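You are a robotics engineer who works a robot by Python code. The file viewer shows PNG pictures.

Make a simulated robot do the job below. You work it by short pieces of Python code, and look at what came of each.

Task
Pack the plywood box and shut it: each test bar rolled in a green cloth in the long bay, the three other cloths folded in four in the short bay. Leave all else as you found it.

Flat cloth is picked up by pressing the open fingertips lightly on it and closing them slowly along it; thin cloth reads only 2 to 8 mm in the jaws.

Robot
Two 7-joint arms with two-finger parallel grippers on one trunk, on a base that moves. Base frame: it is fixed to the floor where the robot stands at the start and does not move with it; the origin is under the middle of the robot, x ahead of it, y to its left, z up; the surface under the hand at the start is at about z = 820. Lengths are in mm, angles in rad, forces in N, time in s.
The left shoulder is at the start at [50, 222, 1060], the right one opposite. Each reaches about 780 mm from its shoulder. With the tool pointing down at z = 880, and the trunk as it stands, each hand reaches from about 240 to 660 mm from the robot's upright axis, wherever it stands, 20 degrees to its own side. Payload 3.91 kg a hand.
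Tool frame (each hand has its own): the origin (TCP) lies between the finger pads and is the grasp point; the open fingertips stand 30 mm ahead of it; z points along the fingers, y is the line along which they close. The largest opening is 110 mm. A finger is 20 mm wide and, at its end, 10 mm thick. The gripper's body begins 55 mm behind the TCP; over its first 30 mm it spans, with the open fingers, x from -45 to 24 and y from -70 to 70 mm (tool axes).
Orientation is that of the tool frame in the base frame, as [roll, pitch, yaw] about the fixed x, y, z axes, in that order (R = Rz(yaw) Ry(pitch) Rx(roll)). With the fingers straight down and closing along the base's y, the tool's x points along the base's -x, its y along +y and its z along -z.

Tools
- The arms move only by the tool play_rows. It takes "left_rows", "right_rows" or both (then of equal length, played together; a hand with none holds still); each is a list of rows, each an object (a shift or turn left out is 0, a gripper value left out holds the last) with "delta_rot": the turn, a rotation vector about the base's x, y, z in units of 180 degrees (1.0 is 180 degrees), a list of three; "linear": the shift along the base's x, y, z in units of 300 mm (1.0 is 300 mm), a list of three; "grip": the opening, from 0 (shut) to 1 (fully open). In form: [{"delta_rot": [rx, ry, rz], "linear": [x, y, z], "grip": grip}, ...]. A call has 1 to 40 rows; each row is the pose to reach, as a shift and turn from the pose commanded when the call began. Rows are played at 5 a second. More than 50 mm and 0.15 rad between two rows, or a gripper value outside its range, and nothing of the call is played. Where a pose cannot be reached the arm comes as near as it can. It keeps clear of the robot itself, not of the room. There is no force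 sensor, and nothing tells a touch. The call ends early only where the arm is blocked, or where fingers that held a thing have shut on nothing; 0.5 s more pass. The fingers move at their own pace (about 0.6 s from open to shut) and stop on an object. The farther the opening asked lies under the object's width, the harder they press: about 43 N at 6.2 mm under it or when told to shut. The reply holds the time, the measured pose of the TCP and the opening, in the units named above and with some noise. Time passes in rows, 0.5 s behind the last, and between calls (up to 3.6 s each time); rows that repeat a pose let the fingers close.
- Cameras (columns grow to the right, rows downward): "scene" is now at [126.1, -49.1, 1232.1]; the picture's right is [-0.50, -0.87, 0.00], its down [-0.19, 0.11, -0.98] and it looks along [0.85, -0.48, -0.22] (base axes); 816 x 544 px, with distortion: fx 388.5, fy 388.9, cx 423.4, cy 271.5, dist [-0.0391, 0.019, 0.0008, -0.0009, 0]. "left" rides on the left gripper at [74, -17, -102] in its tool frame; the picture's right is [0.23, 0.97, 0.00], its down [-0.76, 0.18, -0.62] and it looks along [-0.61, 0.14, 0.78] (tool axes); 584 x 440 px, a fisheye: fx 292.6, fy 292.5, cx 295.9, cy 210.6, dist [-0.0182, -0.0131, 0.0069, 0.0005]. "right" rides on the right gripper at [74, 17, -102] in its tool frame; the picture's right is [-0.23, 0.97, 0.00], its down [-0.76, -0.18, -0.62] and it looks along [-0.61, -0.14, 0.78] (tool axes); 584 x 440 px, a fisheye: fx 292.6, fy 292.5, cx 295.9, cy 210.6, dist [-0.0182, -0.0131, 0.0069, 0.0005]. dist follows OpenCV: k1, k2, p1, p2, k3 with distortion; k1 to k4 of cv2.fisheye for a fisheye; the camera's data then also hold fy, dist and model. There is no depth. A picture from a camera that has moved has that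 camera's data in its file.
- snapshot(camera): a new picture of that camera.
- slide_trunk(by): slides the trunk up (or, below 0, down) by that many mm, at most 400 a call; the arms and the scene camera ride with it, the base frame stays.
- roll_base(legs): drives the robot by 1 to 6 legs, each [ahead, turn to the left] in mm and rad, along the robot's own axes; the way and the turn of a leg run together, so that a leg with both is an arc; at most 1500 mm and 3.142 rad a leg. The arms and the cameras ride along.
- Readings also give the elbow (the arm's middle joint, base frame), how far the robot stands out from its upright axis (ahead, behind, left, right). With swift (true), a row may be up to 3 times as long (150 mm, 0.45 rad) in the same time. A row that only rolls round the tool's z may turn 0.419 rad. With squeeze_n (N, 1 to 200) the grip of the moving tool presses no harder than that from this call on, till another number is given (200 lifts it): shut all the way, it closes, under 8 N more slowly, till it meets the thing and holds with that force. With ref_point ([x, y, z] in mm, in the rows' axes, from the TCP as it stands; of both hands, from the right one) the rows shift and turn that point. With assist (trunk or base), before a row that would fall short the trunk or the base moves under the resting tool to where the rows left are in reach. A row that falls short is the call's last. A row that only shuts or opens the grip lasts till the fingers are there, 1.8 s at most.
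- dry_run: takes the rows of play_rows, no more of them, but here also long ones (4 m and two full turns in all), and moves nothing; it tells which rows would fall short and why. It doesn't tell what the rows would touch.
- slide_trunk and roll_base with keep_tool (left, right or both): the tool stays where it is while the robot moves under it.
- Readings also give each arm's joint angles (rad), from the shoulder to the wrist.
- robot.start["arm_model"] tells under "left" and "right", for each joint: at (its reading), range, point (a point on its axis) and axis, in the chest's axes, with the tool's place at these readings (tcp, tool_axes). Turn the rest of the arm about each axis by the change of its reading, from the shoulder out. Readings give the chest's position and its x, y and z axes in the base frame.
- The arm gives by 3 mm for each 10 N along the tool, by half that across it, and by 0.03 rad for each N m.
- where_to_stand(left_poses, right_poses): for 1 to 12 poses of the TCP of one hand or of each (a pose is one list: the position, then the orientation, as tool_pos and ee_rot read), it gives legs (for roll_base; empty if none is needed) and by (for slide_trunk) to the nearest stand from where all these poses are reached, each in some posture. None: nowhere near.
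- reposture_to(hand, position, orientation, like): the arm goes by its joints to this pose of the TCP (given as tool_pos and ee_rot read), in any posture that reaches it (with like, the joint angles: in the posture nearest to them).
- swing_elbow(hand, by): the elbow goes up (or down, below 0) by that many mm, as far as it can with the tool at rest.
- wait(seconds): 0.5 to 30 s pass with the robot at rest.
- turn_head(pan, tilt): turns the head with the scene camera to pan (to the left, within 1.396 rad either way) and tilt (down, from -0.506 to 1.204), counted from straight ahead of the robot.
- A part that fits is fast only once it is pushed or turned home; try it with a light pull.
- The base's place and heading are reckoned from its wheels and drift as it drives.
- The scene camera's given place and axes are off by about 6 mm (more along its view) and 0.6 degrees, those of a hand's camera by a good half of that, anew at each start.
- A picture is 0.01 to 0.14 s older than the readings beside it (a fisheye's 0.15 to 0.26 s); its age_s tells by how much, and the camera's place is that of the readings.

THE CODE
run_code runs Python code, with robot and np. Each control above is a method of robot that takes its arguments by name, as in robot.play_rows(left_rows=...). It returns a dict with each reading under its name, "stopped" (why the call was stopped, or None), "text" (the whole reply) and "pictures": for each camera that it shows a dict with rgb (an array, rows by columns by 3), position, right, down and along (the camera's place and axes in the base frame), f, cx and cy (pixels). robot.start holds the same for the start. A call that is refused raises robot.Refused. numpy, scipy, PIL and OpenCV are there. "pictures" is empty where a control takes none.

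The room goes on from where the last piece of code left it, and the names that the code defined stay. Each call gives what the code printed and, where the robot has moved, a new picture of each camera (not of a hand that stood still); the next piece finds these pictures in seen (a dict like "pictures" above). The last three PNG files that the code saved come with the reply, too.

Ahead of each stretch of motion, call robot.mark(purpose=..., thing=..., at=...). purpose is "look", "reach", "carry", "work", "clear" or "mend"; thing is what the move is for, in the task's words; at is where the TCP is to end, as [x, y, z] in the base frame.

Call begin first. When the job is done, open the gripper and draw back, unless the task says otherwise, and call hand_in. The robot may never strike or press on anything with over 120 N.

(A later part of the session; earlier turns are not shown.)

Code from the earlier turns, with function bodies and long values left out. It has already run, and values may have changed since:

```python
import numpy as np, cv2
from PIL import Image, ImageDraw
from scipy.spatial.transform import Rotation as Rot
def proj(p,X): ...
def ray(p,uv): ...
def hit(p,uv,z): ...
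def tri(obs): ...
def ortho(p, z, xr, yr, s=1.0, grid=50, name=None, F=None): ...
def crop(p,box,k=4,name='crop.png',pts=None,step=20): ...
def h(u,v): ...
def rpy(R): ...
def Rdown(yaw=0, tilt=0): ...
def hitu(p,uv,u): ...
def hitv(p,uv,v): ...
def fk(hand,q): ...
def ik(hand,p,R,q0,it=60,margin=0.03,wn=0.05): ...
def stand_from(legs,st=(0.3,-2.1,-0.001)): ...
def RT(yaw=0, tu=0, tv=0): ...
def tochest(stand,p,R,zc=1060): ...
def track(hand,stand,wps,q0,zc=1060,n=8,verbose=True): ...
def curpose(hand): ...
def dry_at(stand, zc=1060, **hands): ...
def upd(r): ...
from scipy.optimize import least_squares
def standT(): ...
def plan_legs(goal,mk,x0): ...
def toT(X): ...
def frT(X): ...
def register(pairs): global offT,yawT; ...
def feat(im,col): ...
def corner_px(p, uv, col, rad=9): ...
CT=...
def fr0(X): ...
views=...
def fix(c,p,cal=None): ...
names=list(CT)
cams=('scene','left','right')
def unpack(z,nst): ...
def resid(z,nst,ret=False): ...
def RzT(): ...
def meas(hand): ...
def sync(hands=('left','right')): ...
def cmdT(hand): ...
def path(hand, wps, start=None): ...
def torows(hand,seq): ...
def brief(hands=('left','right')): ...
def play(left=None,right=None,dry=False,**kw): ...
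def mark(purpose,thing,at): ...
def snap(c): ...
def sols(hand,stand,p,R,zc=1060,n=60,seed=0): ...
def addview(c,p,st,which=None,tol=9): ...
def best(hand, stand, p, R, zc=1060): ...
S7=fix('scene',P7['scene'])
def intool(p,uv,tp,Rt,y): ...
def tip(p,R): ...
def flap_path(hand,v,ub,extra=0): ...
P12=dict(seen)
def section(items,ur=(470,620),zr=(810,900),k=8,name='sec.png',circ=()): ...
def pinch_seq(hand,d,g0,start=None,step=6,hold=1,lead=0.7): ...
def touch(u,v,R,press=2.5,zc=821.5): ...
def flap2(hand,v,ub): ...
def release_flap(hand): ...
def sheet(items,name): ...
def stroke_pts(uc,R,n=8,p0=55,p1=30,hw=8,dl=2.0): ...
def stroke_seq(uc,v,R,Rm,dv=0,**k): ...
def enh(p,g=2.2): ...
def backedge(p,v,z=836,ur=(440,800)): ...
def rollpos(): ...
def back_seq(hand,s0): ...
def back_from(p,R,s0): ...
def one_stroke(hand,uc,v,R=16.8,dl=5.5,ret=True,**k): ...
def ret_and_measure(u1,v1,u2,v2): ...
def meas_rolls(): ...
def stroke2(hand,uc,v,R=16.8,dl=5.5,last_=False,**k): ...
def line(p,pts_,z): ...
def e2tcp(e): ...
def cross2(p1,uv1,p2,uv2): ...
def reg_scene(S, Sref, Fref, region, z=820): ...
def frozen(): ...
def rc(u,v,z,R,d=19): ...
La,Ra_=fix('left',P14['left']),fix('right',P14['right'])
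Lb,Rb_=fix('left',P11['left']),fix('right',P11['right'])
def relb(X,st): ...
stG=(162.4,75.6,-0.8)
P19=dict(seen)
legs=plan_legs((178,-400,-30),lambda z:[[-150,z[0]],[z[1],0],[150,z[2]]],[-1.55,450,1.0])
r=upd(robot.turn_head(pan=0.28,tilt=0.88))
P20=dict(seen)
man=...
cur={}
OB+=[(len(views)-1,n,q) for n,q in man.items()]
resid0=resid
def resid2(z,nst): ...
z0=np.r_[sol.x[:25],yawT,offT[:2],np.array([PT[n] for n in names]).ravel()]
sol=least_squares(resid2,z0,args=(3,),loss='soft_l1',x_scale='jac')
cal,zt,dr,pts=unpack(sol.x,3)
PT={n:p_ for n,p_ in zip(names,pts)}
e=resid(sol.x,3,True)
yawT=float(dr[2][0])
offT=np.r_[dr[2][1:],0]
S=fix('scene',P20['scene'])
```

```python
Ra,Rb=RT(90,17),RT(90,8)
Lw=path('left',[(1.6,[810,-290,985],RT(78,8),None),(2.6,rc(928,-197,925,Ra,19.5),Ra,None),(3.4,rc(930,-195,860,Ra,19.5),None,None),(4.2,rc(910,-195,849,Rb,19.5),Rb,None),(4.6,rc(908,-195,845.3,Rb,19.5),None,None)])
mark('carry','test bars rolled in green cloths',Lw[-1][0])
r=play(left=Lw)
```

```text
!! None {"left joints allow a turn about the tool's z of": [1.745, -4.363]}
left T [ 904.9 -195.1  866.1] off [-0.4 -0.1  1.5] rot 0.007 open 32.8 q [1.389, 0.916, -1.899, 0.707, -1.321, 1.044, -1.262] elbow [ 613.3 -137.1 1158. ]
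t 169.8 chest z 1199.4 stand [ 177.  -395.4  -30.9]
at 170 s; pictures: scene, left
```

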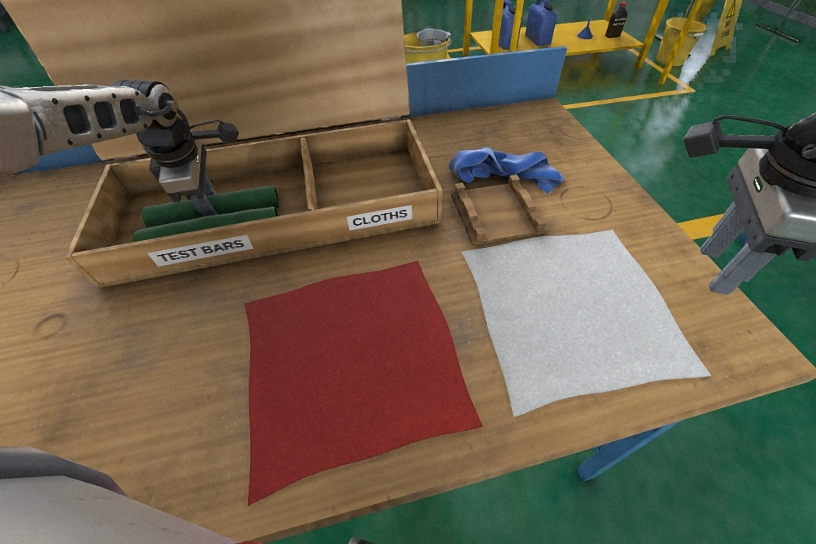

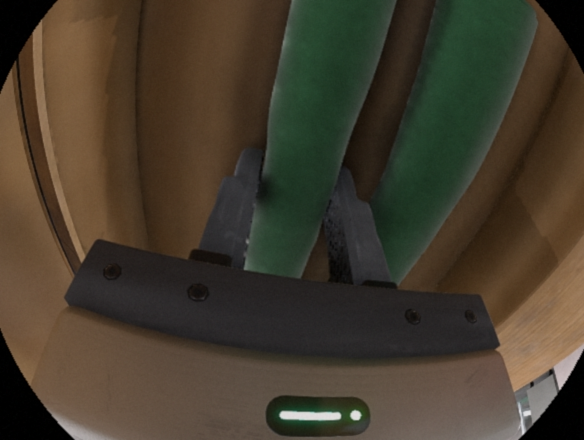

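```python
p,R=cmdT('left')
Lw=path('left',[(0.2,p+[0,0,1],None,38,'stop'),(0.4,None,None,46,'stop'),(1.4,p-R[:,2]*85,None,46)])
mark('clear','test bars rolled in green cloths',Lw[-1][0])
r=play(left=Lw); P21=r['pictures']
def RTc(yaw,tu,tv,c):
    # as RT, but in axes turned by c degrees (a cloth's own axes)
    return Rot.from_euler('z',c,degrees=True).as_matrix()@RT(yaw,tu,tv)
c=3.0; RL=RTc(90,0,-7,c); RR=RTc(270,0,7,c)
pl=touch(548.5,-298,RL,press=3.2); pr=touch(559,-508,RR,press=3.2)
Lw=path('left',[(1.2,[730,-250,945],None,42),(2.6,pl+[0,0,24],RL,42),(3.4,pl,None,42)])
Rw=path('right',[(2.6,pr+[0,0,24],RR,42),(3.4,pr,None,42)])
Lw+=[Lw[-1]]+pinch_seq('left',[0,0,0],42,start=Lw[-1][:2]); Rw+=[Rw[-1]]+pinch_seq('right',[0,0,0],42,start=Rw[-1][:2])
mark('reach','red cloth',pl)
r=play(left=Lw,right=Rw)
Image.fromarray(P21['left']['rgb']).save('c1.png')
```

```text
!! None {"left joints allow a turn about the tool's z of": [1.745, -4.189]}
left T [ 892.8 -194.4  950. ] off [-0.6  0.6  1.2] rot 0.003 open 45.6 q [1.616, 1.058, -1.908, 0.962, -1.442, 1.215, -1.14] elbow [ 601.1  -99.9 1200. ]
t 171.5 chest z 1199.3 stand [ 177.  -395.4  -30.9]
!! None {"left joints allow a turn about the tool's z of": [3.142, -2.793], "right joints allow a turn about the tool's z of": [3.84, -2.094]}
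left T [ 547.9 -295.   852.5] off [-0.4 -0.6  3.2] rot 0.000 open 2.5 q [1.491, 1.375, -2.192, 2.325, -2.119, 0.972, 0.113] elbow [ 543.5  -20.3 1182. ]
right T [ 558.9 -510.8  852.4] off [-0.3  0.9  3.1] rot 0.004 open 2.5 q [1.415, -0.072, -1.929, 1.309, -1.546, 1.114, -0.777] elbow [ 376.1 -727.5 1147. ]
t 182.5 chest z 1199.6 stand [ 177.  -395.4  -30.9]
Traceback (most recent call last):
  File "code68", line 15, in <module>
    Image.fromarray(P21['left']['rgb']).save('c1.png')
                    ~~~^^^^^^^^
KeyError: 'left'
at 183 s; pictures: scene, right, left
```

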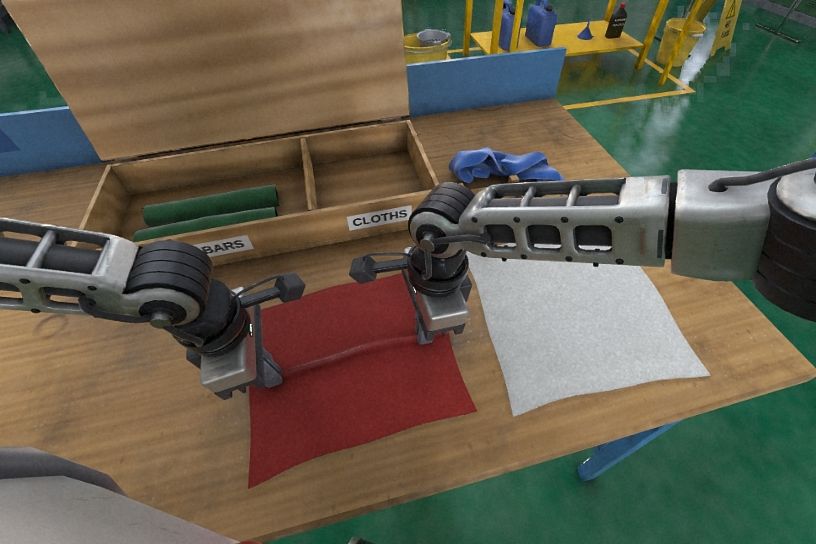

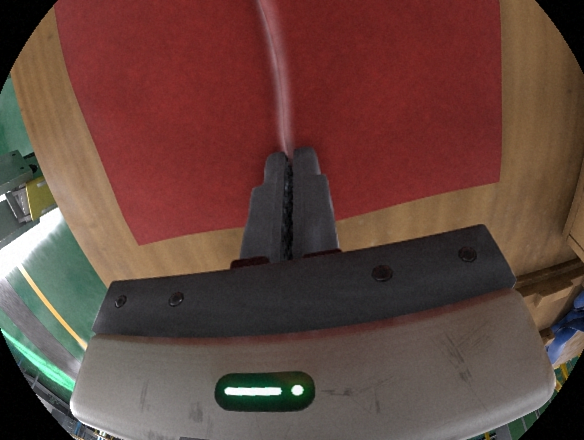

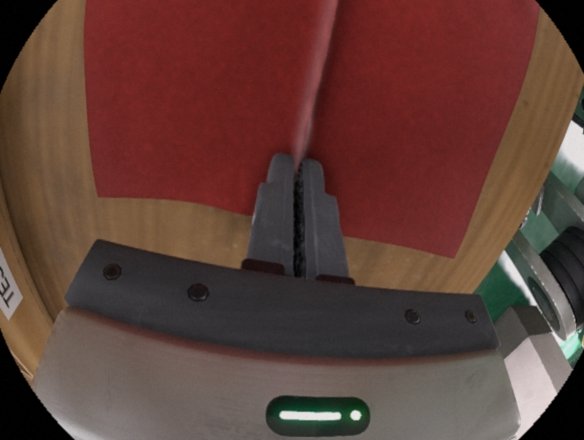

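```python
P22=dict(seen); L=fix('left',P22['left']);Rr=fix('right',P22['right'])
print(line(L,[(97.5,196.5),(455,258),(86,30),(530,40)],821),line(Rr,[(139,245),(499,181),(60,20),(501,20)],821))
def both(W,cl,cr,c=0,yl=90,yr=270,tv=7):
    # W: (t,(du,dv,z of the tips),tu,opening[,'stop']); cl, cr: the two pinch points (u,v)
    out=[]
    for hand,c0,yaw,sg in(('left',cl,yl,-1),('right',cr,yr,1)):
        wp=[]
        for w in W:
            R=RTc(yaw,w[2],sg*tv,c); wp.append((w[0],tip([c0[0]+w[1][0],c0[1]+w[1][1],w[1][2]],R),R,w[3])+tuple(w[4:]))
        out.append(path(hand,wp))
    return dict(left=out[0],right=out[1])
cl,cr=(548.5,-298),(559,-508)
mark('work','red cloth',[668,-295,995])
r=play(**both([(0.8,(20,1,885),0,0),(2.0,(118,6,963),5,0)],cl,cr,c))
```

```text
[[662.0, -254.3], [416.4, -266.9], [675.4, -354.8], [438.8, -423.7]] [[438.0, -546.1], [687.0, -533.2], [438.2, -379.3], [684.5, -433.1]]
!! None {"left joints allow a turn about the tool's z of": [2.618, -3.142], "right joints allow a turn about the tool's z of": [4.189, -1.92]}
left T [ 663.7 -288.1  993.2] off [-0.   0.4  0.5] rot 0.005 open 2.5 q [1.775, 1.47, -1.854, 2.145, -1.644, 1.347, -0.29] elbow [ 527.1   -3.8 1204. ]
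right T [ 673.6 -505.6  993. ] off [-0.9  0.2  0.3] rot 0.005 open 2.5 q [1.592, -0.326, -1.71, 0.744, -1.377, 1.358, -1.108] elbow [ 400.7 -655.6 1203. ]
t 185.1 chest z 1199.5 stand [ 177.  -395.4  -30.9]
at 185 s; pictures: scene, right, left
```

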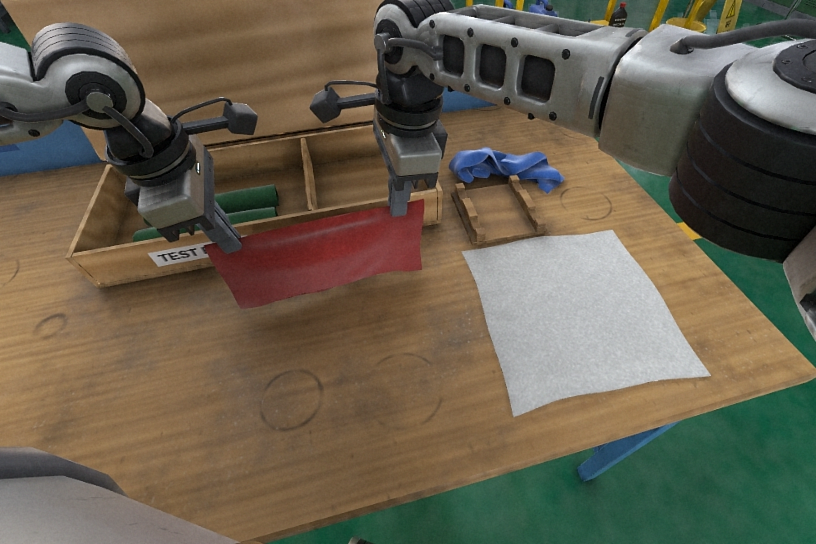

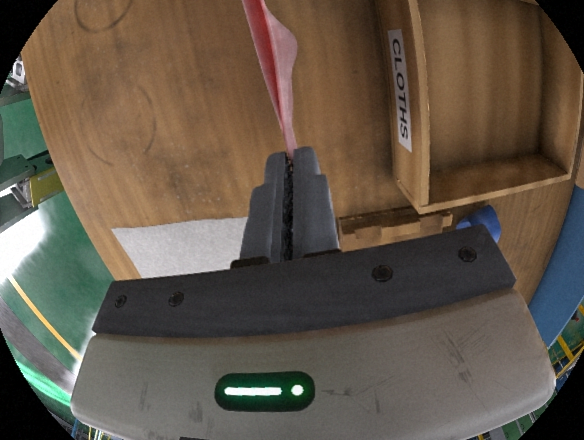

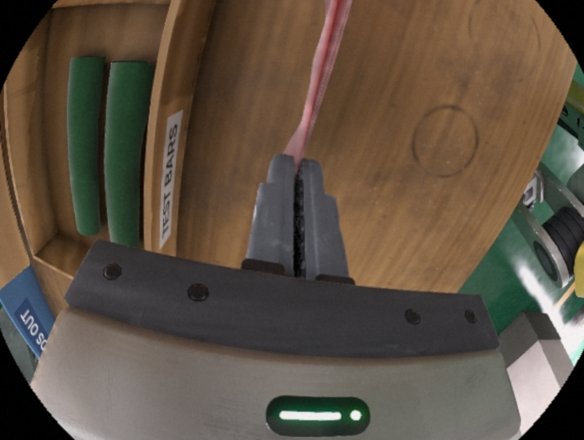

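```python
lay=both([(0.8,(88,0,941),8,0),(1.6,(32,-8,882),13,0),(2.6,(-30,-16,829),18,0)],cl,cr,c)
mark('work','red cloth',lay['left'][-1][0])
r=play(**lay)
```

```text
DRY: left hand would fall short: row 10, 11, 12, 13 (row 10: joint 4 at its end (1 is at the shoulder); short by 20.0 mm and 0.017 rad; the last pose is in reach with the trunk moved by -350.0 mm; with assist the robot looks for a place from which the rows are in reach)
Traceback (most recent call last):
  File "code70", line 3, in <module>
    r=play(**lay)
ValueError: not in reach
at 186 s; pictures: scene
```

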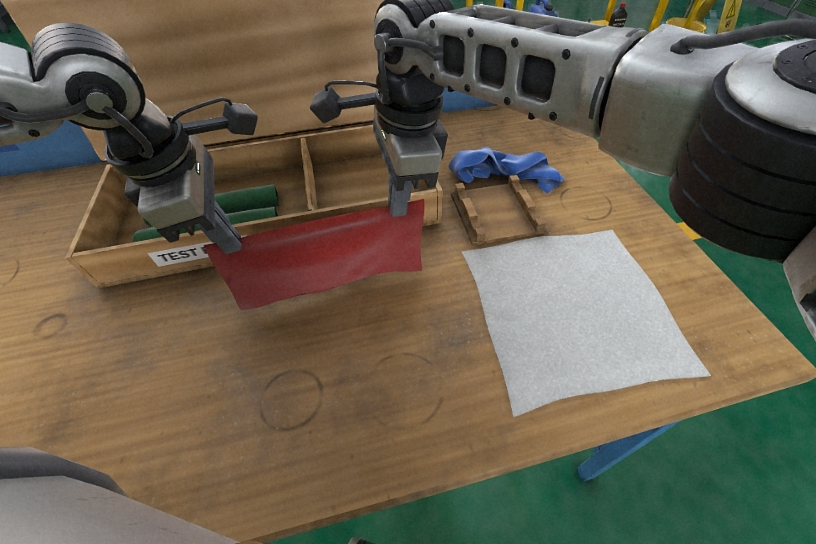

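```python
def both2(W,half,tv=7):
    # W: (t,(u,v,z) of the middle between the tips,angle,tu,opening[,'stop'])
    out=[]
    for hand,yaw,sg in(('left',90,-1),('right',270,1)):
        wp=[]
        for w in W:
            R=RTc(yaw,w[3],sg*tv,w[2]); a=np.radians(w[2]); o=-sg*half*np.array([-np.sin(a),np.cos(a),0])
            wp.append((w[0],tip(np.array(w[1],float)+o,R),R,w[4])+tuple(w[5:]))
        out.append(path(hand,wp))
    return dict(left=out[0],right=out[1])
a=-16; d=np.array([np.cos(np.radians(a)),np.sin(np.radians(a)),0]); c0=np.array([676,-428,0.])
Z=lambda z:np.array([0,0,z])
lay=both2([(1.0,c0+Z(960),a,4,0),(1.6,c0-24*d+Z(941),a,7,0),(2.4,c0-82*d+Z(882),a,11,0),(3.4,c0-144*d+Z(829),a,15,0)],105)
mark('work','red cloth',lay['left'][-1][0])
r=play(**lay)
```

```text
!! None {"left joints allow a turn about the tool's z of": [2.967, -2.967], "right joints allow a turn about the tool's z of": [3.491, -3.491]}
left T [ 559.  -281.6  858.4] off [-1.   0.3  0.6] rot 0.003 open 2.5 q [1.312, 1.503, -2.089, 2.423, -2.501, 0.949, -0.063] elbow [ 514.6    5.5 1180. ]
right T [ 499.5 -489.9  858.2] off [-0.7  0.6  0.4] rot 0.006 open 2.5 q [1.529, -0.03, -2.08, 1.808, -2.061, 1.005, 0.236] elbow [ 373.4 -741.6 1177. ]
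t 190.1 chest z 1199.4 stand [ 177.  -395.4  -30.9]
at 190 s; pictures: scene, right, left
```

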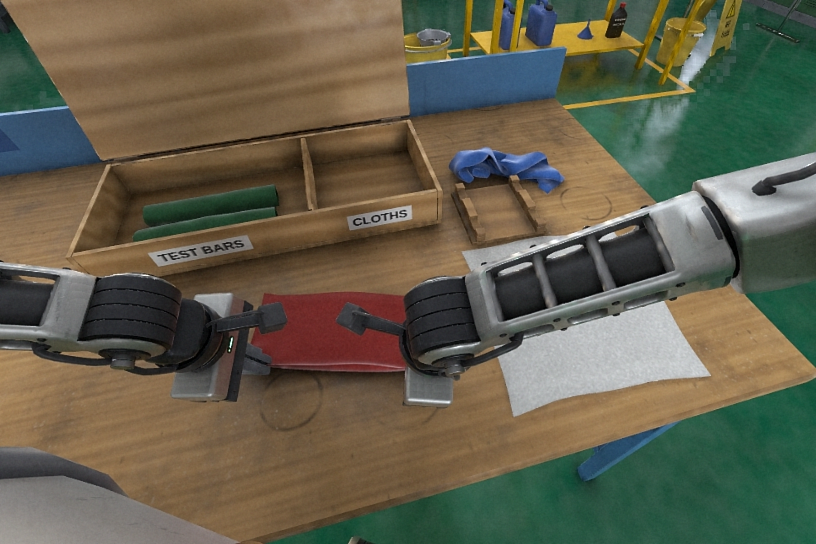

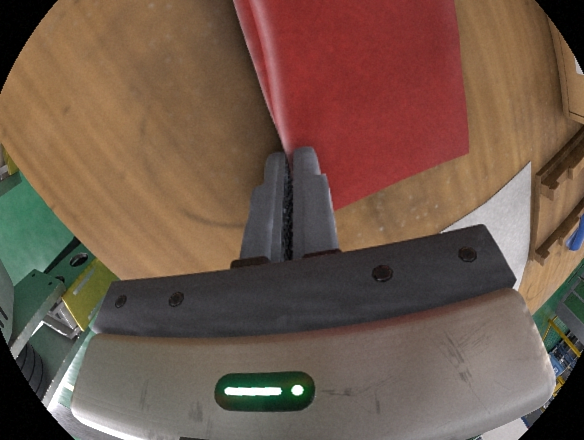

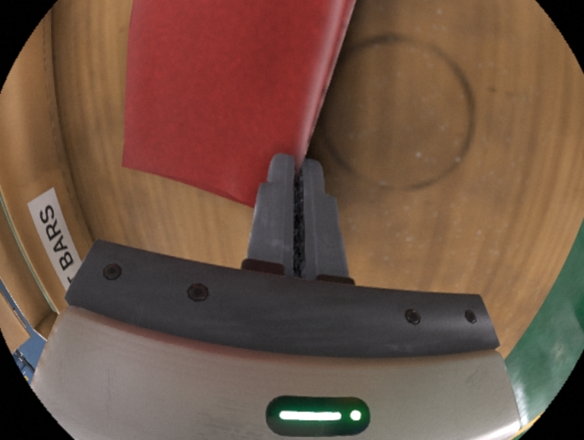

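```python
pl,Rl=cmdT('left'); pr,Rr_=cmdT('right')
R2=RT(180+a,0)
Lw=path('left',[(0.2,None,None,14,'stop'),(0.6,pl-6*d+Z(4),None,40),(1.4,pl+4*d+Z(42),RTc(90,0,-3,a),50),(4.6,tip([600,-406,905],R2),R2,60)])
Rw=path('right',[(0.2,None,None,14,'stop'),(0.6,pr-6*d+Z(4),None,40),(1.4,pr+4*d+Z(42)+[0,-8,0],RTc(270,0,7,a),42),(3.8,[540,-800,930],RTc(270,0,7,-3),42)])
mark('clear','red cloth',Lw[-1][0])
r=play(left=Lw,right=Rw)
```

```text
!! None {"left joints allow a turn about the tool's z of": [4.363, -1.571], "right joints allow a turn about the tool's z of": [4.538, -1.571]}
left T [ 599.6 -405.7  935.2] off [-0.4  0.3  0.2] rot 0.005 open 59.4 q [1.56, 0.965, -1.827, 2.093, -1.705, 1.342, 1.401] elbow [ 612.4 -124.9 1193. ]
right T [ 539.8 -799.6  930.2] off [-0.2  0.4  0.2] rot 0.006 open 40.3 q [1.607, 0.529, -1.913, 1.311, -1.328, 1.237, -1.332] elbow [ 265.4 -863.8 1203. ]
t 195.4 chest z 1199.9 stand [ 177.  -395.4  -30.9]
at 195 s; pictures: scene, right, left
```

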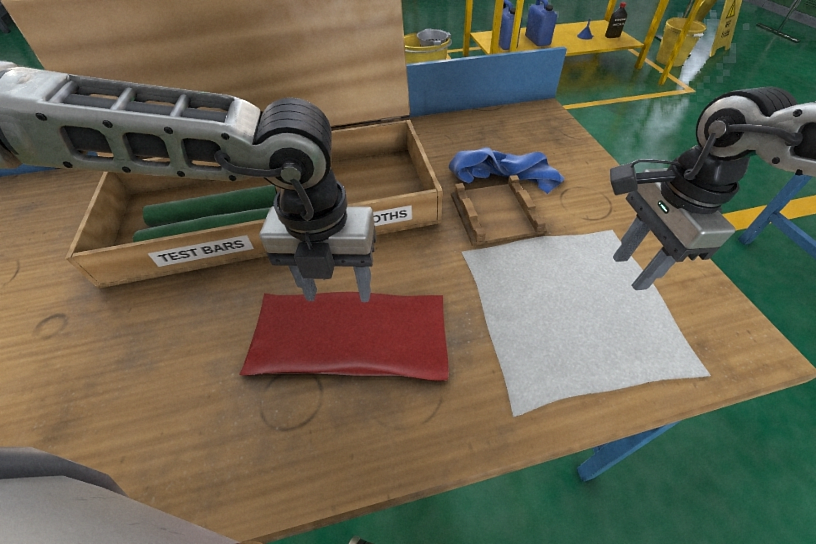

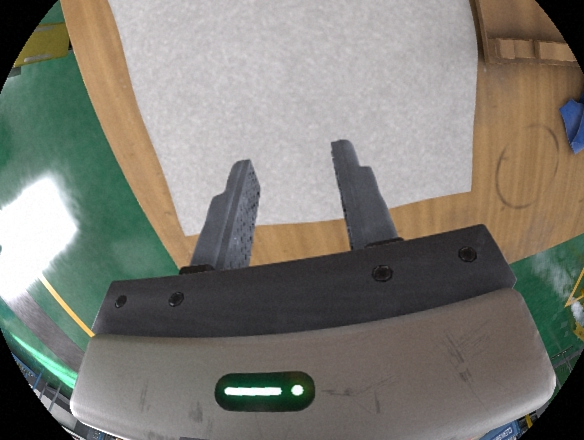

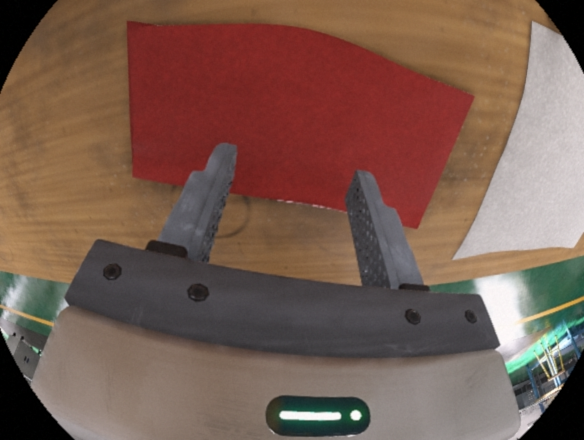

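```python
P23=dict(seen); S=fix('scene',P23['scene']);L=fix('left',P23['left'])
a1=ortho(S,823,(450,740),(-600,-210),2,F=frT); a2=ortho(L,823,(450,740),(-600,-210),2,F=frT)
Image.fromarray(np.hstack([a1,a2])).save('o.png'); crop(S,(230,275,470,395),6,'c1.png',step=10)
print(line(S,[(264,294),(443,295.5),(448,380),(241,375)],823),line(L,[(127,21),(474,96.5),(418,229),(133,176)],823))
```

```text
[[692.9, -283.3], [619.2, -553.7], [485.1, -521.7], [561.4, -253.1]] [[694.8, -286.9], [619.4, -555.6], [475.4, -528.5], [556.6, -252.1]]
at 195 s; pictures: o.png, c1.png
```

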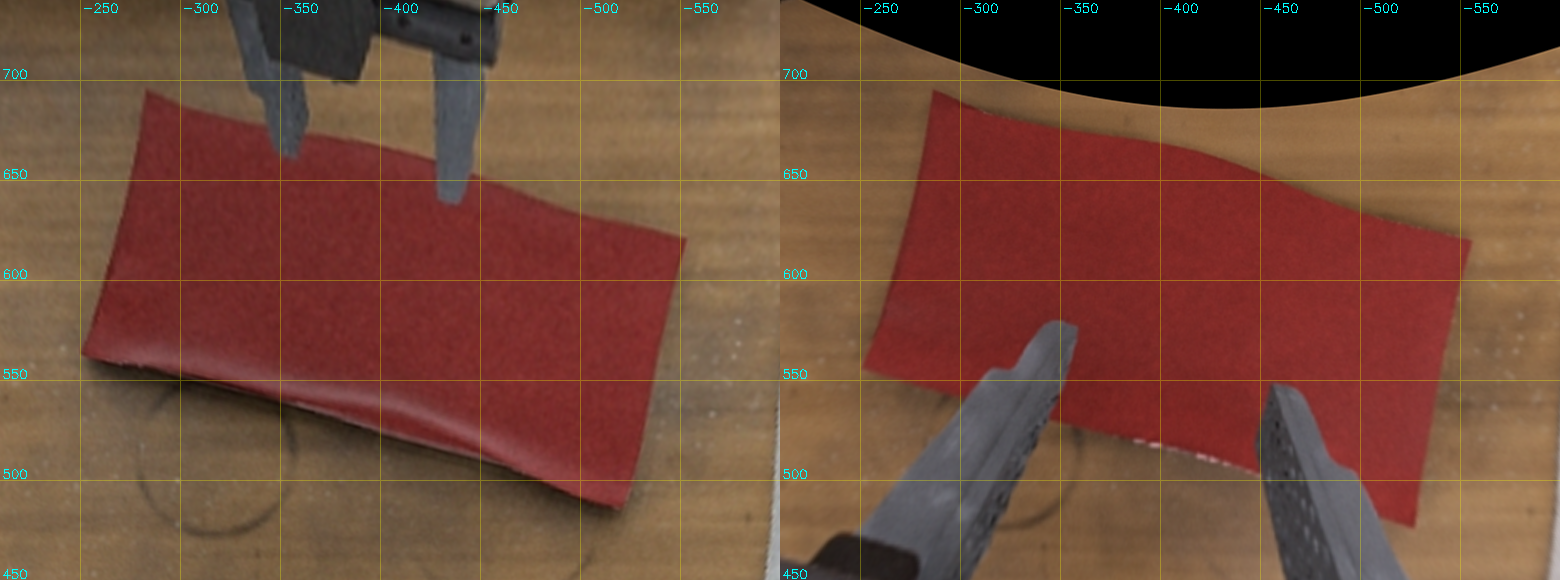

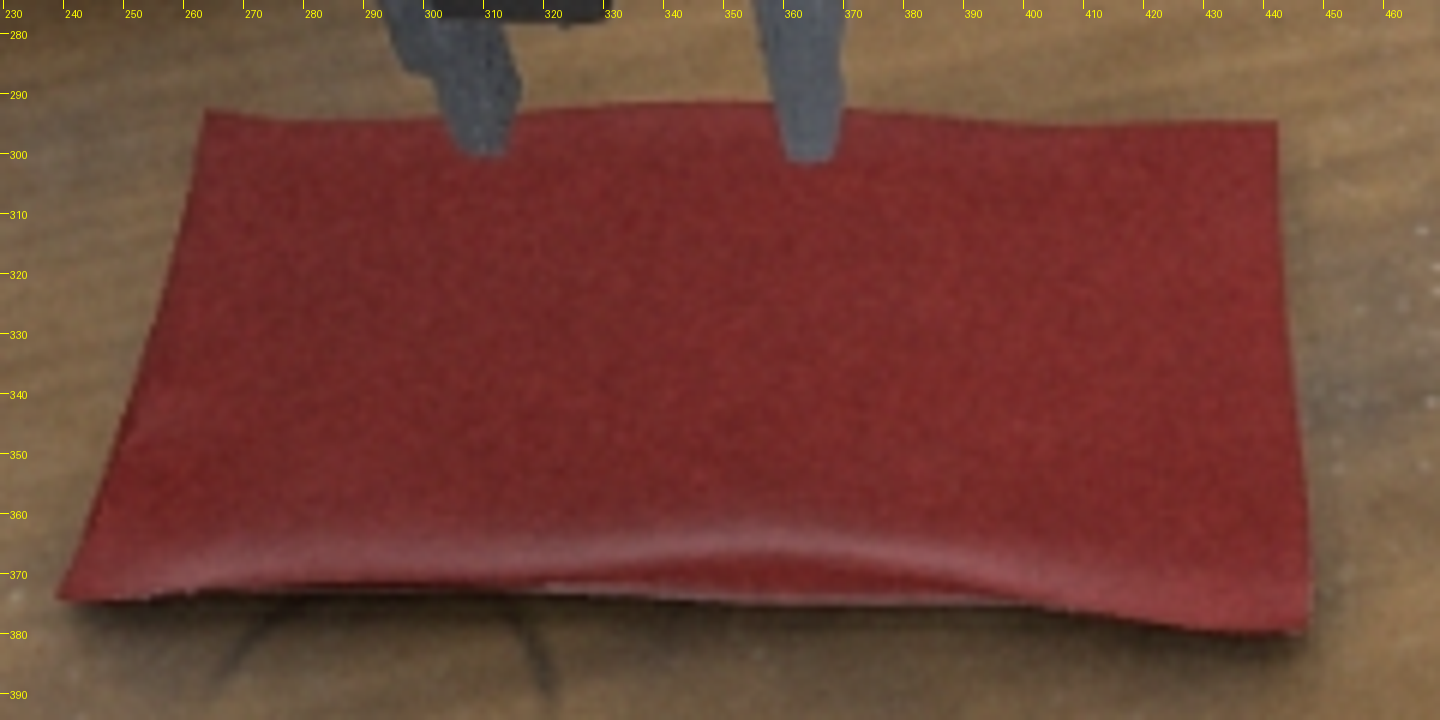

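```python
R2=RT(180-15.8,0); p2=touch(589,-404,R2,press=3.0,zc=822.5)
Lw=path('left',[(0.8,p2+Z(18),R2,60),(1.4,p2,None,60)])
Lw+=[Lw[-1]]+pinch_seq('left',[0,0,0],60,start=Lw[-1][:2])
mark('reach','red cloth',p2)
r=play(left=Lw)
```

```text
!! None {"left joints allow a turn about the tool's z of": [4.538, -1.571]}
left T [ 588.6 -404.1  852.4] off [-0.4 -0.1  2.9] rot 0.006 open 8.7 q [1.37, 0.908, -1.899, 2.018, -1.916, 1.194, 1.457] elbow [ 613.6 -138.  1154. ]
t 201.0 chest z 1199.9 stand [ 177.  -395.4  -30.9]
at 201 s; pictures: scene, left
```

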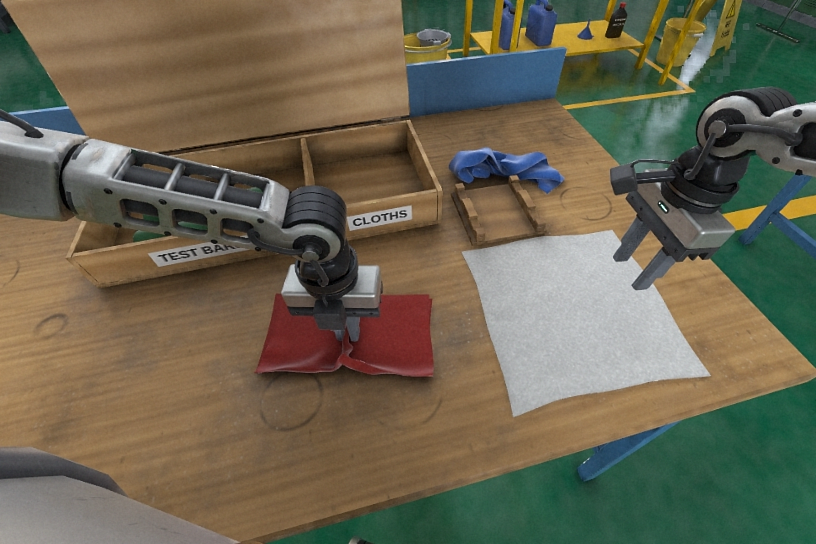

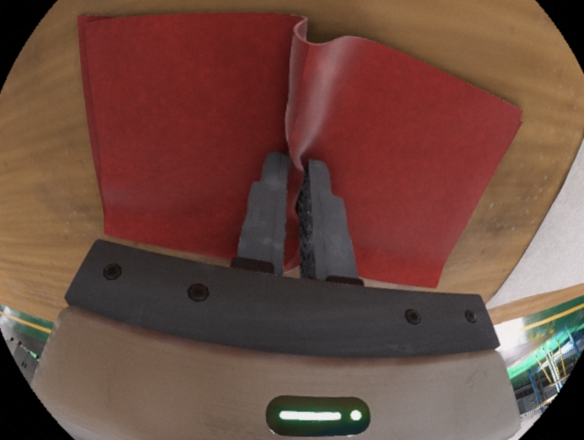

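```python
P24=dict(seen); sheet([(fix('scene',P24['scene']),(245,280,445,390),4),(fix('left',P24['left']),(220,0,400,200),4)],'c1.png')
R3=RT(135,5)
Lw=path('left',[(1.0,p2+Z(75),None,0),(2.4,tip([630,-420,975],R3),R3,0)])
mark('work','red cloth',Lw[-1][0])
r=play(left=Lw)
```

```text
!! None {"left joints allow a turn about the tool's z of": [3.84, -2.094]}
left T [ 627.1 -419.7 1005.8] off [-0.2  0.3  0.9] rot 0.004 open 8.4 q [1.709, 0.939, -1.752, 2.065, -1.623, 1.478, 0.878] elbow [ 614.3 -132.7 1223. ]
t 203.8 chest z 1200.3 stand [ 177.  -395.4  -30.9]
at 204 s; pictures: scene, left, c1.png
```

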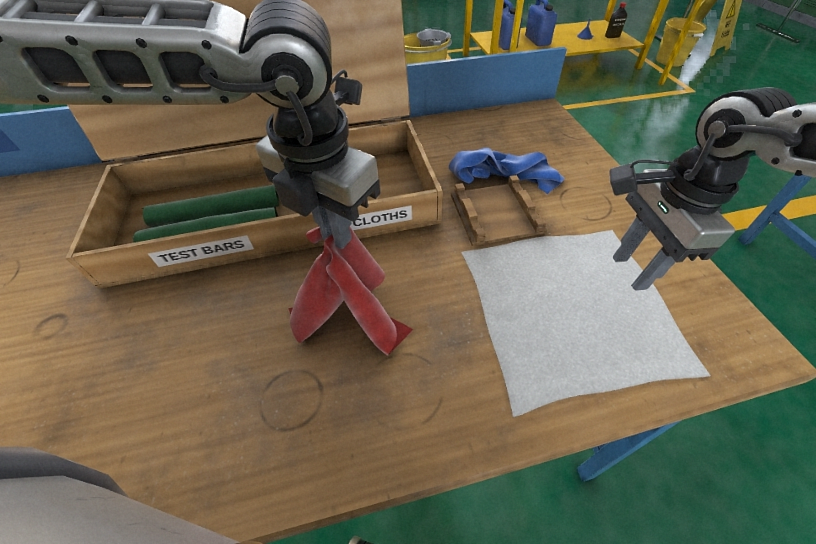

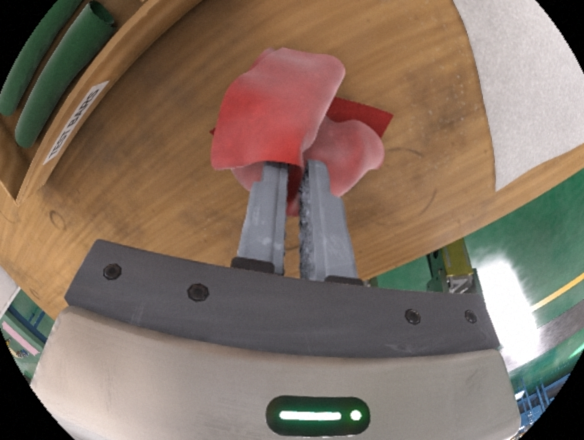

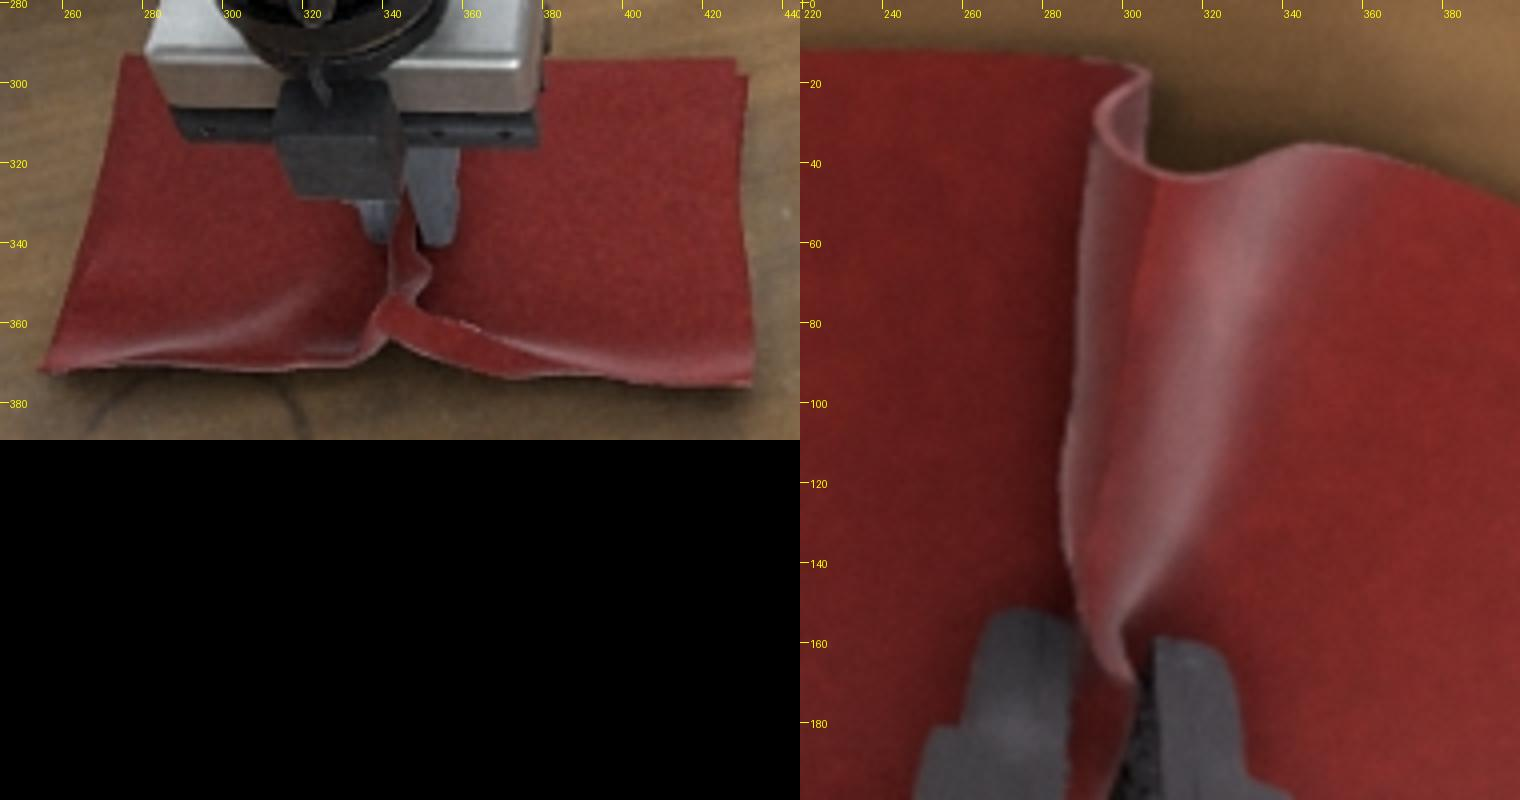

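```python
P25=dict(seen); S=snap('scene');L=snap('left')
def gam(p,g=0.65):
    q=dict(p); q['rgb']=(255*(p['rgb']/255.)**g).astype(np.uint8); return q
crop(gam(S),(265,195,435,365),7,'c1.png',step=10); crop(gam(L),(190,30,410,240),5,'c2.png',step=10)
for nm,o in {'right corner':[(S,(412,331)),(L,(393,115))],'left corner':[(S,(289,310)),(L,(210,131))]}.items():
    X,e=tri([(p,np.array(u,float)) for p,u in o]); print(nm,toT(X),np.round(e,1))
```

```text
right corner [ 572.4 -494.6  819.4] [1.1 1.4]
left corner [ 655.8 -319.9  818.2] [0.5 0.7]
at 204 s; pictures: c1.png, c2.png
```

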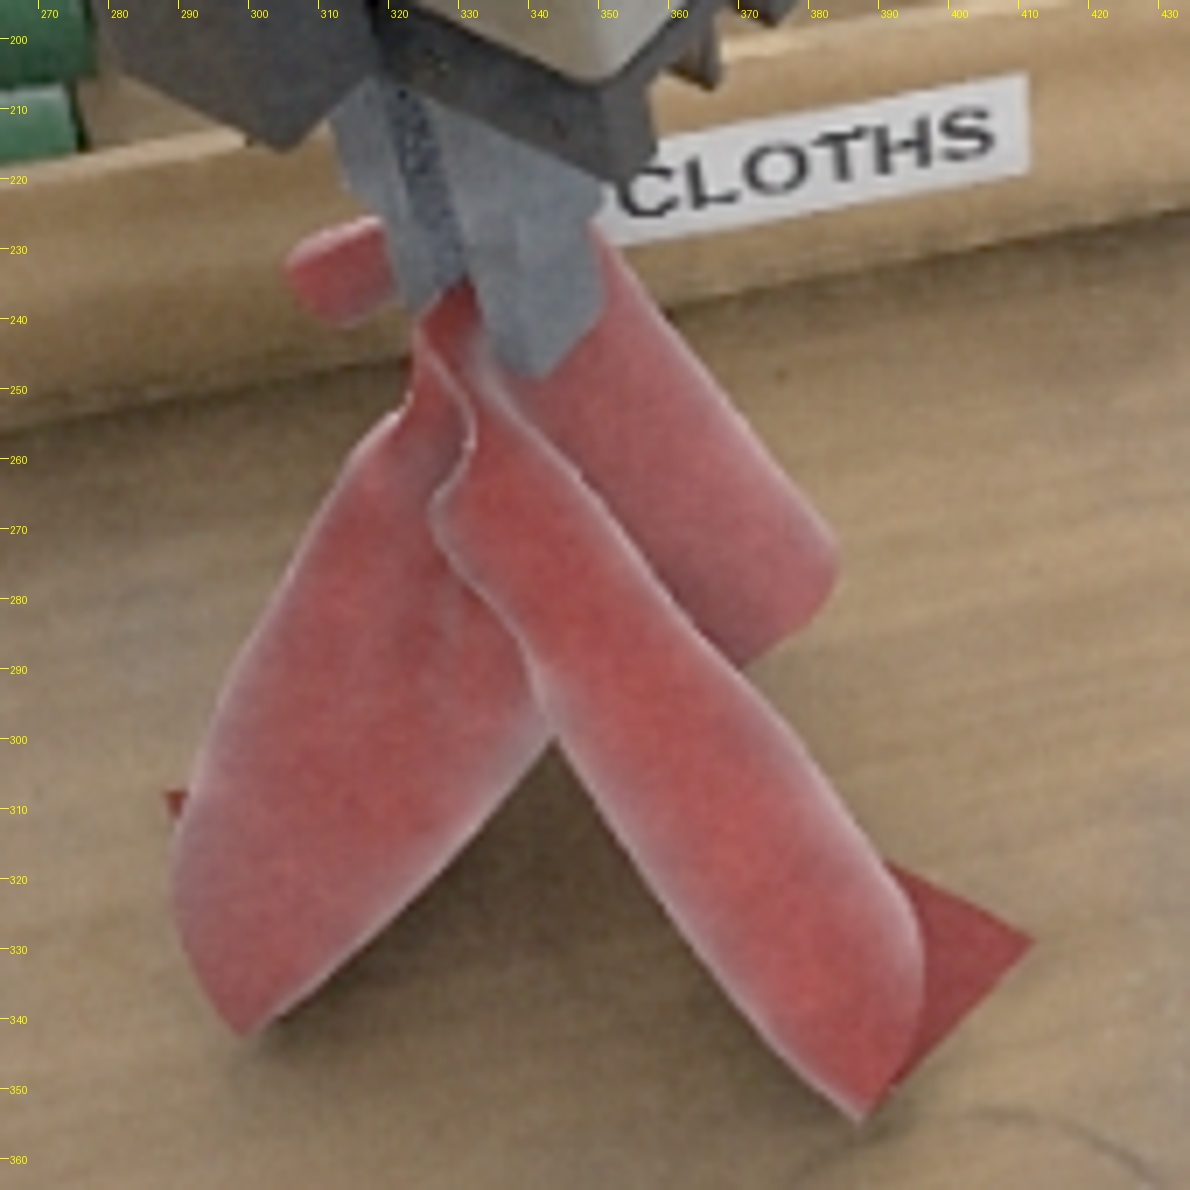

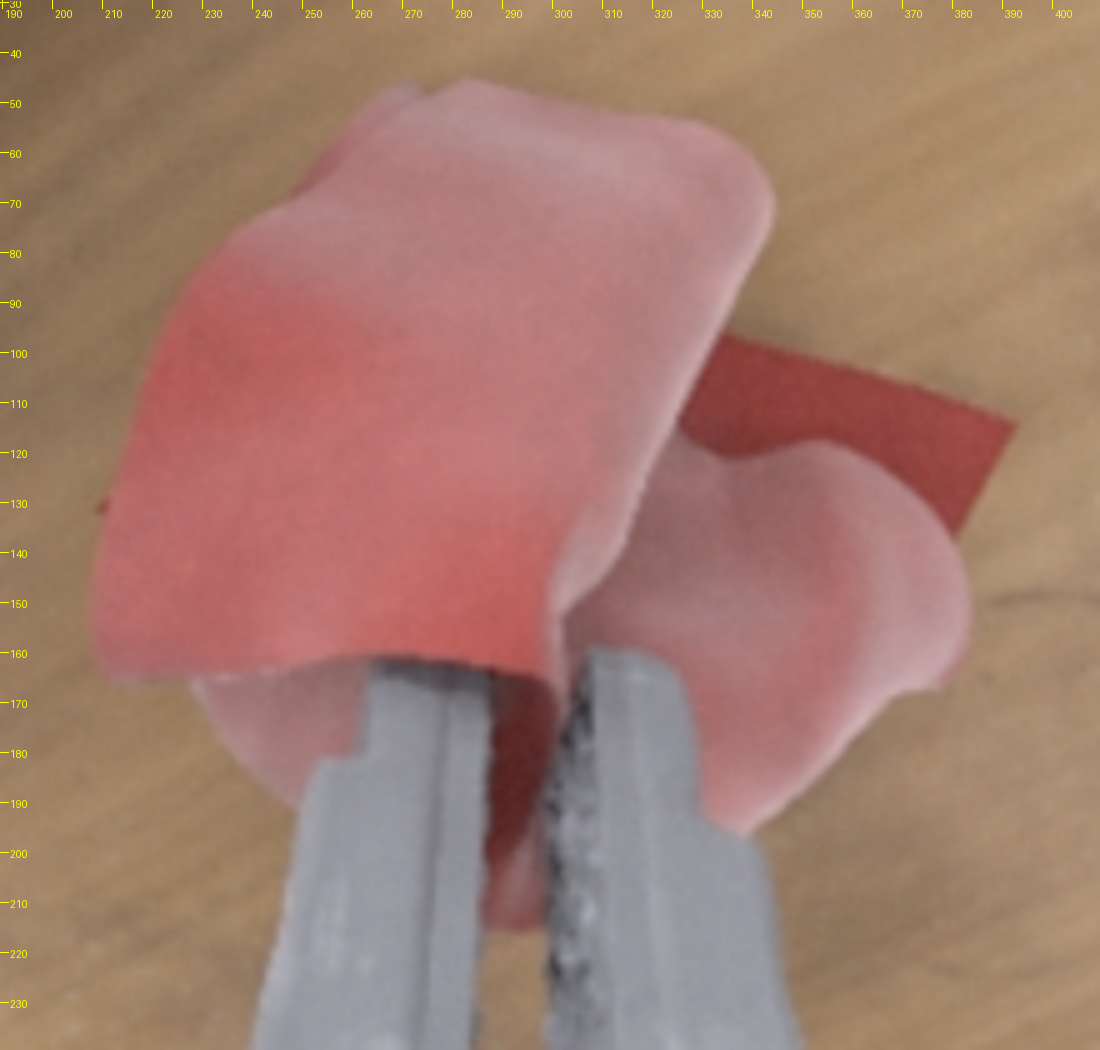

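```python
R4=RT(150,0)
Lw=path('left',[(1.0,tip([565,-410,935],RT(142,2)),RT(142,2),0),(2.0,tip([490,-402,868],R4),R4,0),(2.8,tip([448,-398,834],R4),None,0,'stop'),(3.2,None,None,40,'stop'),(4.2,tip([470,-420,905],R4),None,44)])
mark('mend','red cloth',Lw[-1][0])
play(left=Lw,dry=True)
r=play(left=Lw)
```

```text
left 21 rows, max step 23 mm 0.038 rad
DRY: every row is in reach
!! None {"left joints allow a turn about the tool's z of": [4.712, -1.396]}
left T [ 469.2 -420.   935.8] off [-0.8 -0.   0.8] rot 0.006 open 43.4 q [1.485, 0.756, -1.82, 2.419, -1.847, 1.422, 1.709] elbow [ 627.2 -185.1 1175. ]
t 218.6 chest z 1200.0 stand [ 177.  -395.4  -30.9]
at 219 s; pictures: scene, left
```

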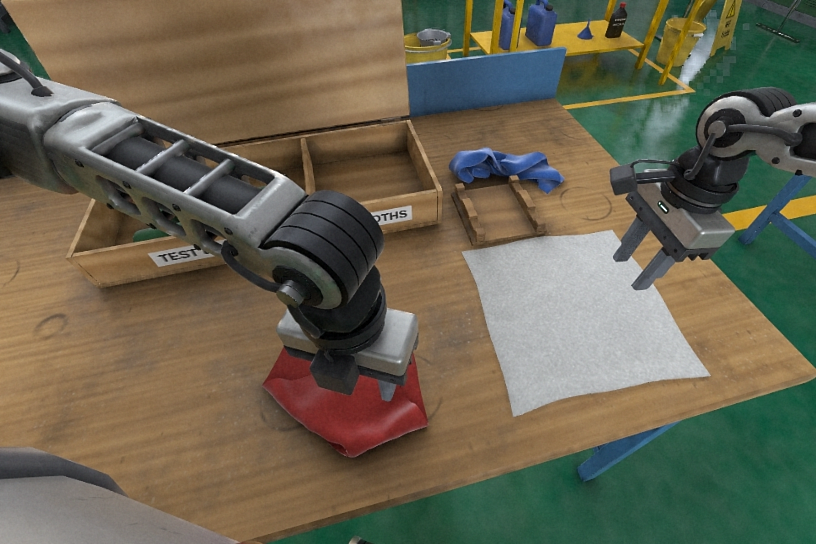

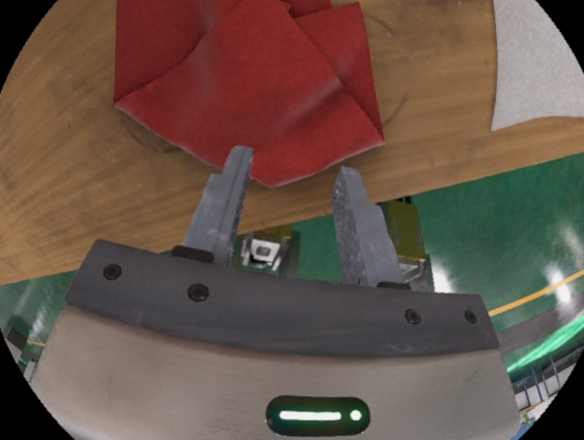

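```python
st=standT(); Rs=Rot.from_euler('z',st[2],degrees=True); o=np.array([st[0],st[1],0])
Lw=path('left',[(2.6,o+Rs.apply([440,230,1000]),RT(90+st[2]+10,0),44)])
Rw=path('right',[(2.6,o+Rs.apply([470,-200,1000]),RT(270+st[2],0),44)])
mark('clear','red cloth',Lw[-1][0])
r=play(left=Lw,right=Rw)
P26={c:snap(c) for c in('scene',)}; F26=frozen()
legs=plan_legs((208,-478,0),lambda z:[[z[0],0],[0,-0.8],[z[1],0],[170,z[2]]],[-110,45,1.3])
mark('reach','red cloth',[620,-320,860])
r=upd(robot.roll_base(legs=legs)); print(r['stopped'],{k:v for k,v in r.items() if k not in robot.start}); sync(); brief()
r=upd(robot.turn_head(pan=-0.12,tilt=0.92)); print(r['stopped'],r.get('cut short'),r['head pan, tilt'])
```

```text
Traceback (most recent call last):
  File "code78", line 5, in <module>
    r=play(left=Lw,right=Rw)
ValueError: ('step too long', 'left', [np.float64(24.51410667707032), np.float64(0.16262749277110858)])
at 219 s; pictures: none, as the robot has not moved
```

```python
Lw=path('left',[(3.0,o+Rs.apply([440,230,1000]),RT(90+st[2]+10,0),44)])
Rw=path('right',[(3.0,o+Rs.apply([470,-200,1000]),RT(270+st[2],0),44)])
mark('clear','red cloth',Lw[-1][0])
r=play(left=Lw,right=Rw)
P26={c:snap(c) for c in('scene',)}; F26=frozen()
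legs=plan_legs((208,-478,0),lambda z:[[z[0],0],[0,-0.8],[z[1],0],[170,z[2]]],[-110,45,1.3])
mark('reach','red cloth',[620,-320,860])
r=upd(robot.roll_base(legs=legs)); print(r['stopped'],{k:v for k,v in r.items() if k not in robot.start}); sync(); brief()
r=upd(robot.turn_head(pan=-0.12,tilt=0.92)); print(r['stopped'],r.get('cut short'),r['head pan, tilt'])
```

```text
!! None {"left joints allow a turn about the tool's z of": [2.443, -3.491], "right joints allow a turn about the tool's z of": [3.84, -2.269]}
left T [ 672.7 -424.  1000.5] off [0.  0.1 0.5] rot 0.002 open 43.4 q [1.674, 0.908, -1.735, 1.822, -1.529, 1.473, -0.489] elbow [ 617.4 -141.2 1217. ]
right T [ 477.  -808.2 1000.4] off [-0.4  0.2  0.4] rot 0.003 open 43.4 q [1.836, 0.73, -1.967, 1.682, -1.393, 1.335, -0.677] elbow [ 206.4 -887.6 1254. ]
t 221.9 chest z 1200.1 stand [ 177.  -395.4  -30.9]
leg [-120.707, 0.0] -> 73 -333 -31
leg [0.0, -0.8] -> 73 -333 -77
leg [48.074, 0.0] -> 84 -380 -77
leg [170.0, 1.34] -> 208 -478 0
None {}
left T [ 630.7 -226.4 1000.1] off [0. 0. 0.] rot 0.000 open 43.4 q [1.672, 0.908, -1.733, 1.824, -1.531, 1.475, -0.485] elbow [ 427.8  -23.  1217. ]
right T [ 682.7 -654.3 1000.3] off [0. 0. 0.] rot 0.000 open 43.4 q [1.834, 0.73, -1.965, 1.682, -1.393, 1.335, -0.679] elbow [ 502.1 -871.7 1254. ]
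t 229.3 chest z 1200.1 stand [ 201.5 -478.     2.9]
None None [-0.119, 0.922]
at 231 s; pictures: scene, right, left
```

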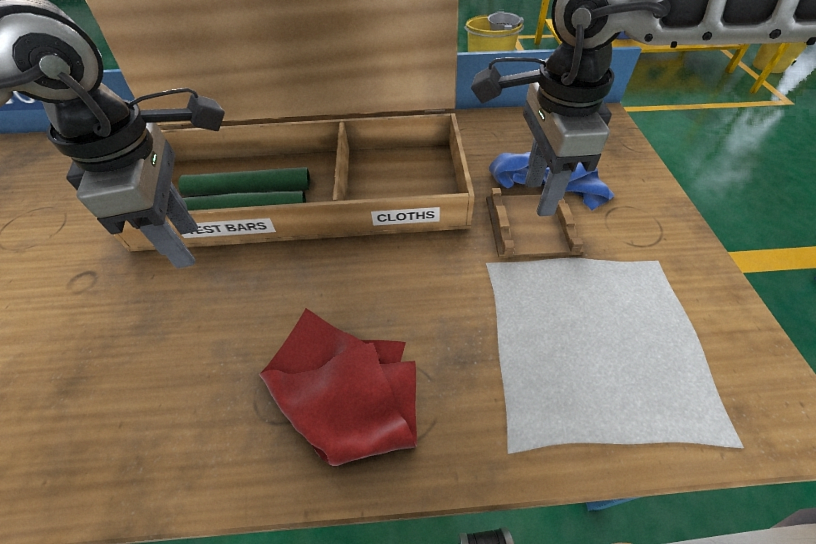

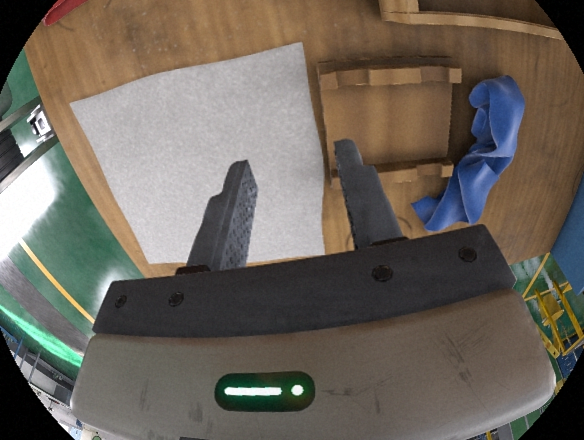

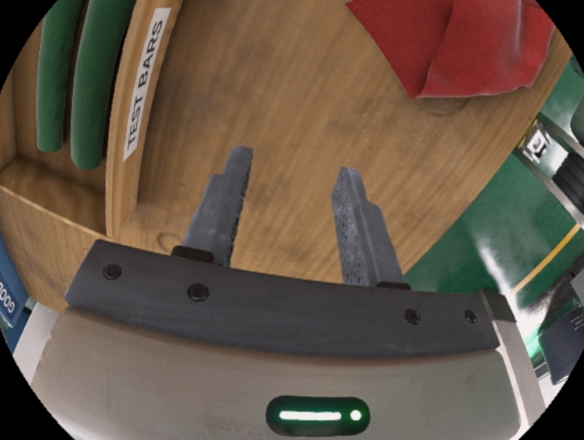

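```python
P27=dict(seen); S=fix('scene',P27['scene'])
man={'w_fl':(486,263),'w_fr':(659,261),'w_nr':(743,447),'w_nl':(508,453)}
for n,uv in man.items():
    q=corner_px(S,np.array(uv,float),'white'); man[n]=np.array(uv,float) if q is None or np.linalg.norm(q-uv)>2.5 else q
register([(toT(hit(S,man[n],820.4)),PT[n]) for n in man])
print('box',line(S,[(131,250),(470,228)],820),line(S,[(346,121),(452,114),(470,193),(346,199)],894))
L=fix('left',P27['left']); Rr=fix('right',P27['right'])
print('white by right cam',line(Rr,[(70,103),(302,42)],820.4),PT['w_nl'],PT['w_fl'])
ortho(gam(S,0.75),823,(400,690),(-540,-250),4,name='o.png',F=frT,grid=25); crop(gam(S,0.7),(250,295,430,475),6,'c1.png',step=10)
```

```text
yawT -0.2238 off [-49.2   0.9   0. ] res [[-0.1, -0.3], [-0.3, 0.4], [0.2, -0.4], [0.1, 0.3]] stand [ 208.5 -474.5    2.1]
box [[778.2, -21.4], [779.8, -596.0]] [[1008.3, -384.9], [1014.5, -589.6], [786.2, -590.4], [788.7, -395.1]]
white by right cam [[420.8, -587.8], [703.3, -610.0]] [ 418.7 -587.5] [ 702.5 -609.3]
at 231 s; pictures: o.png, c1.png
```

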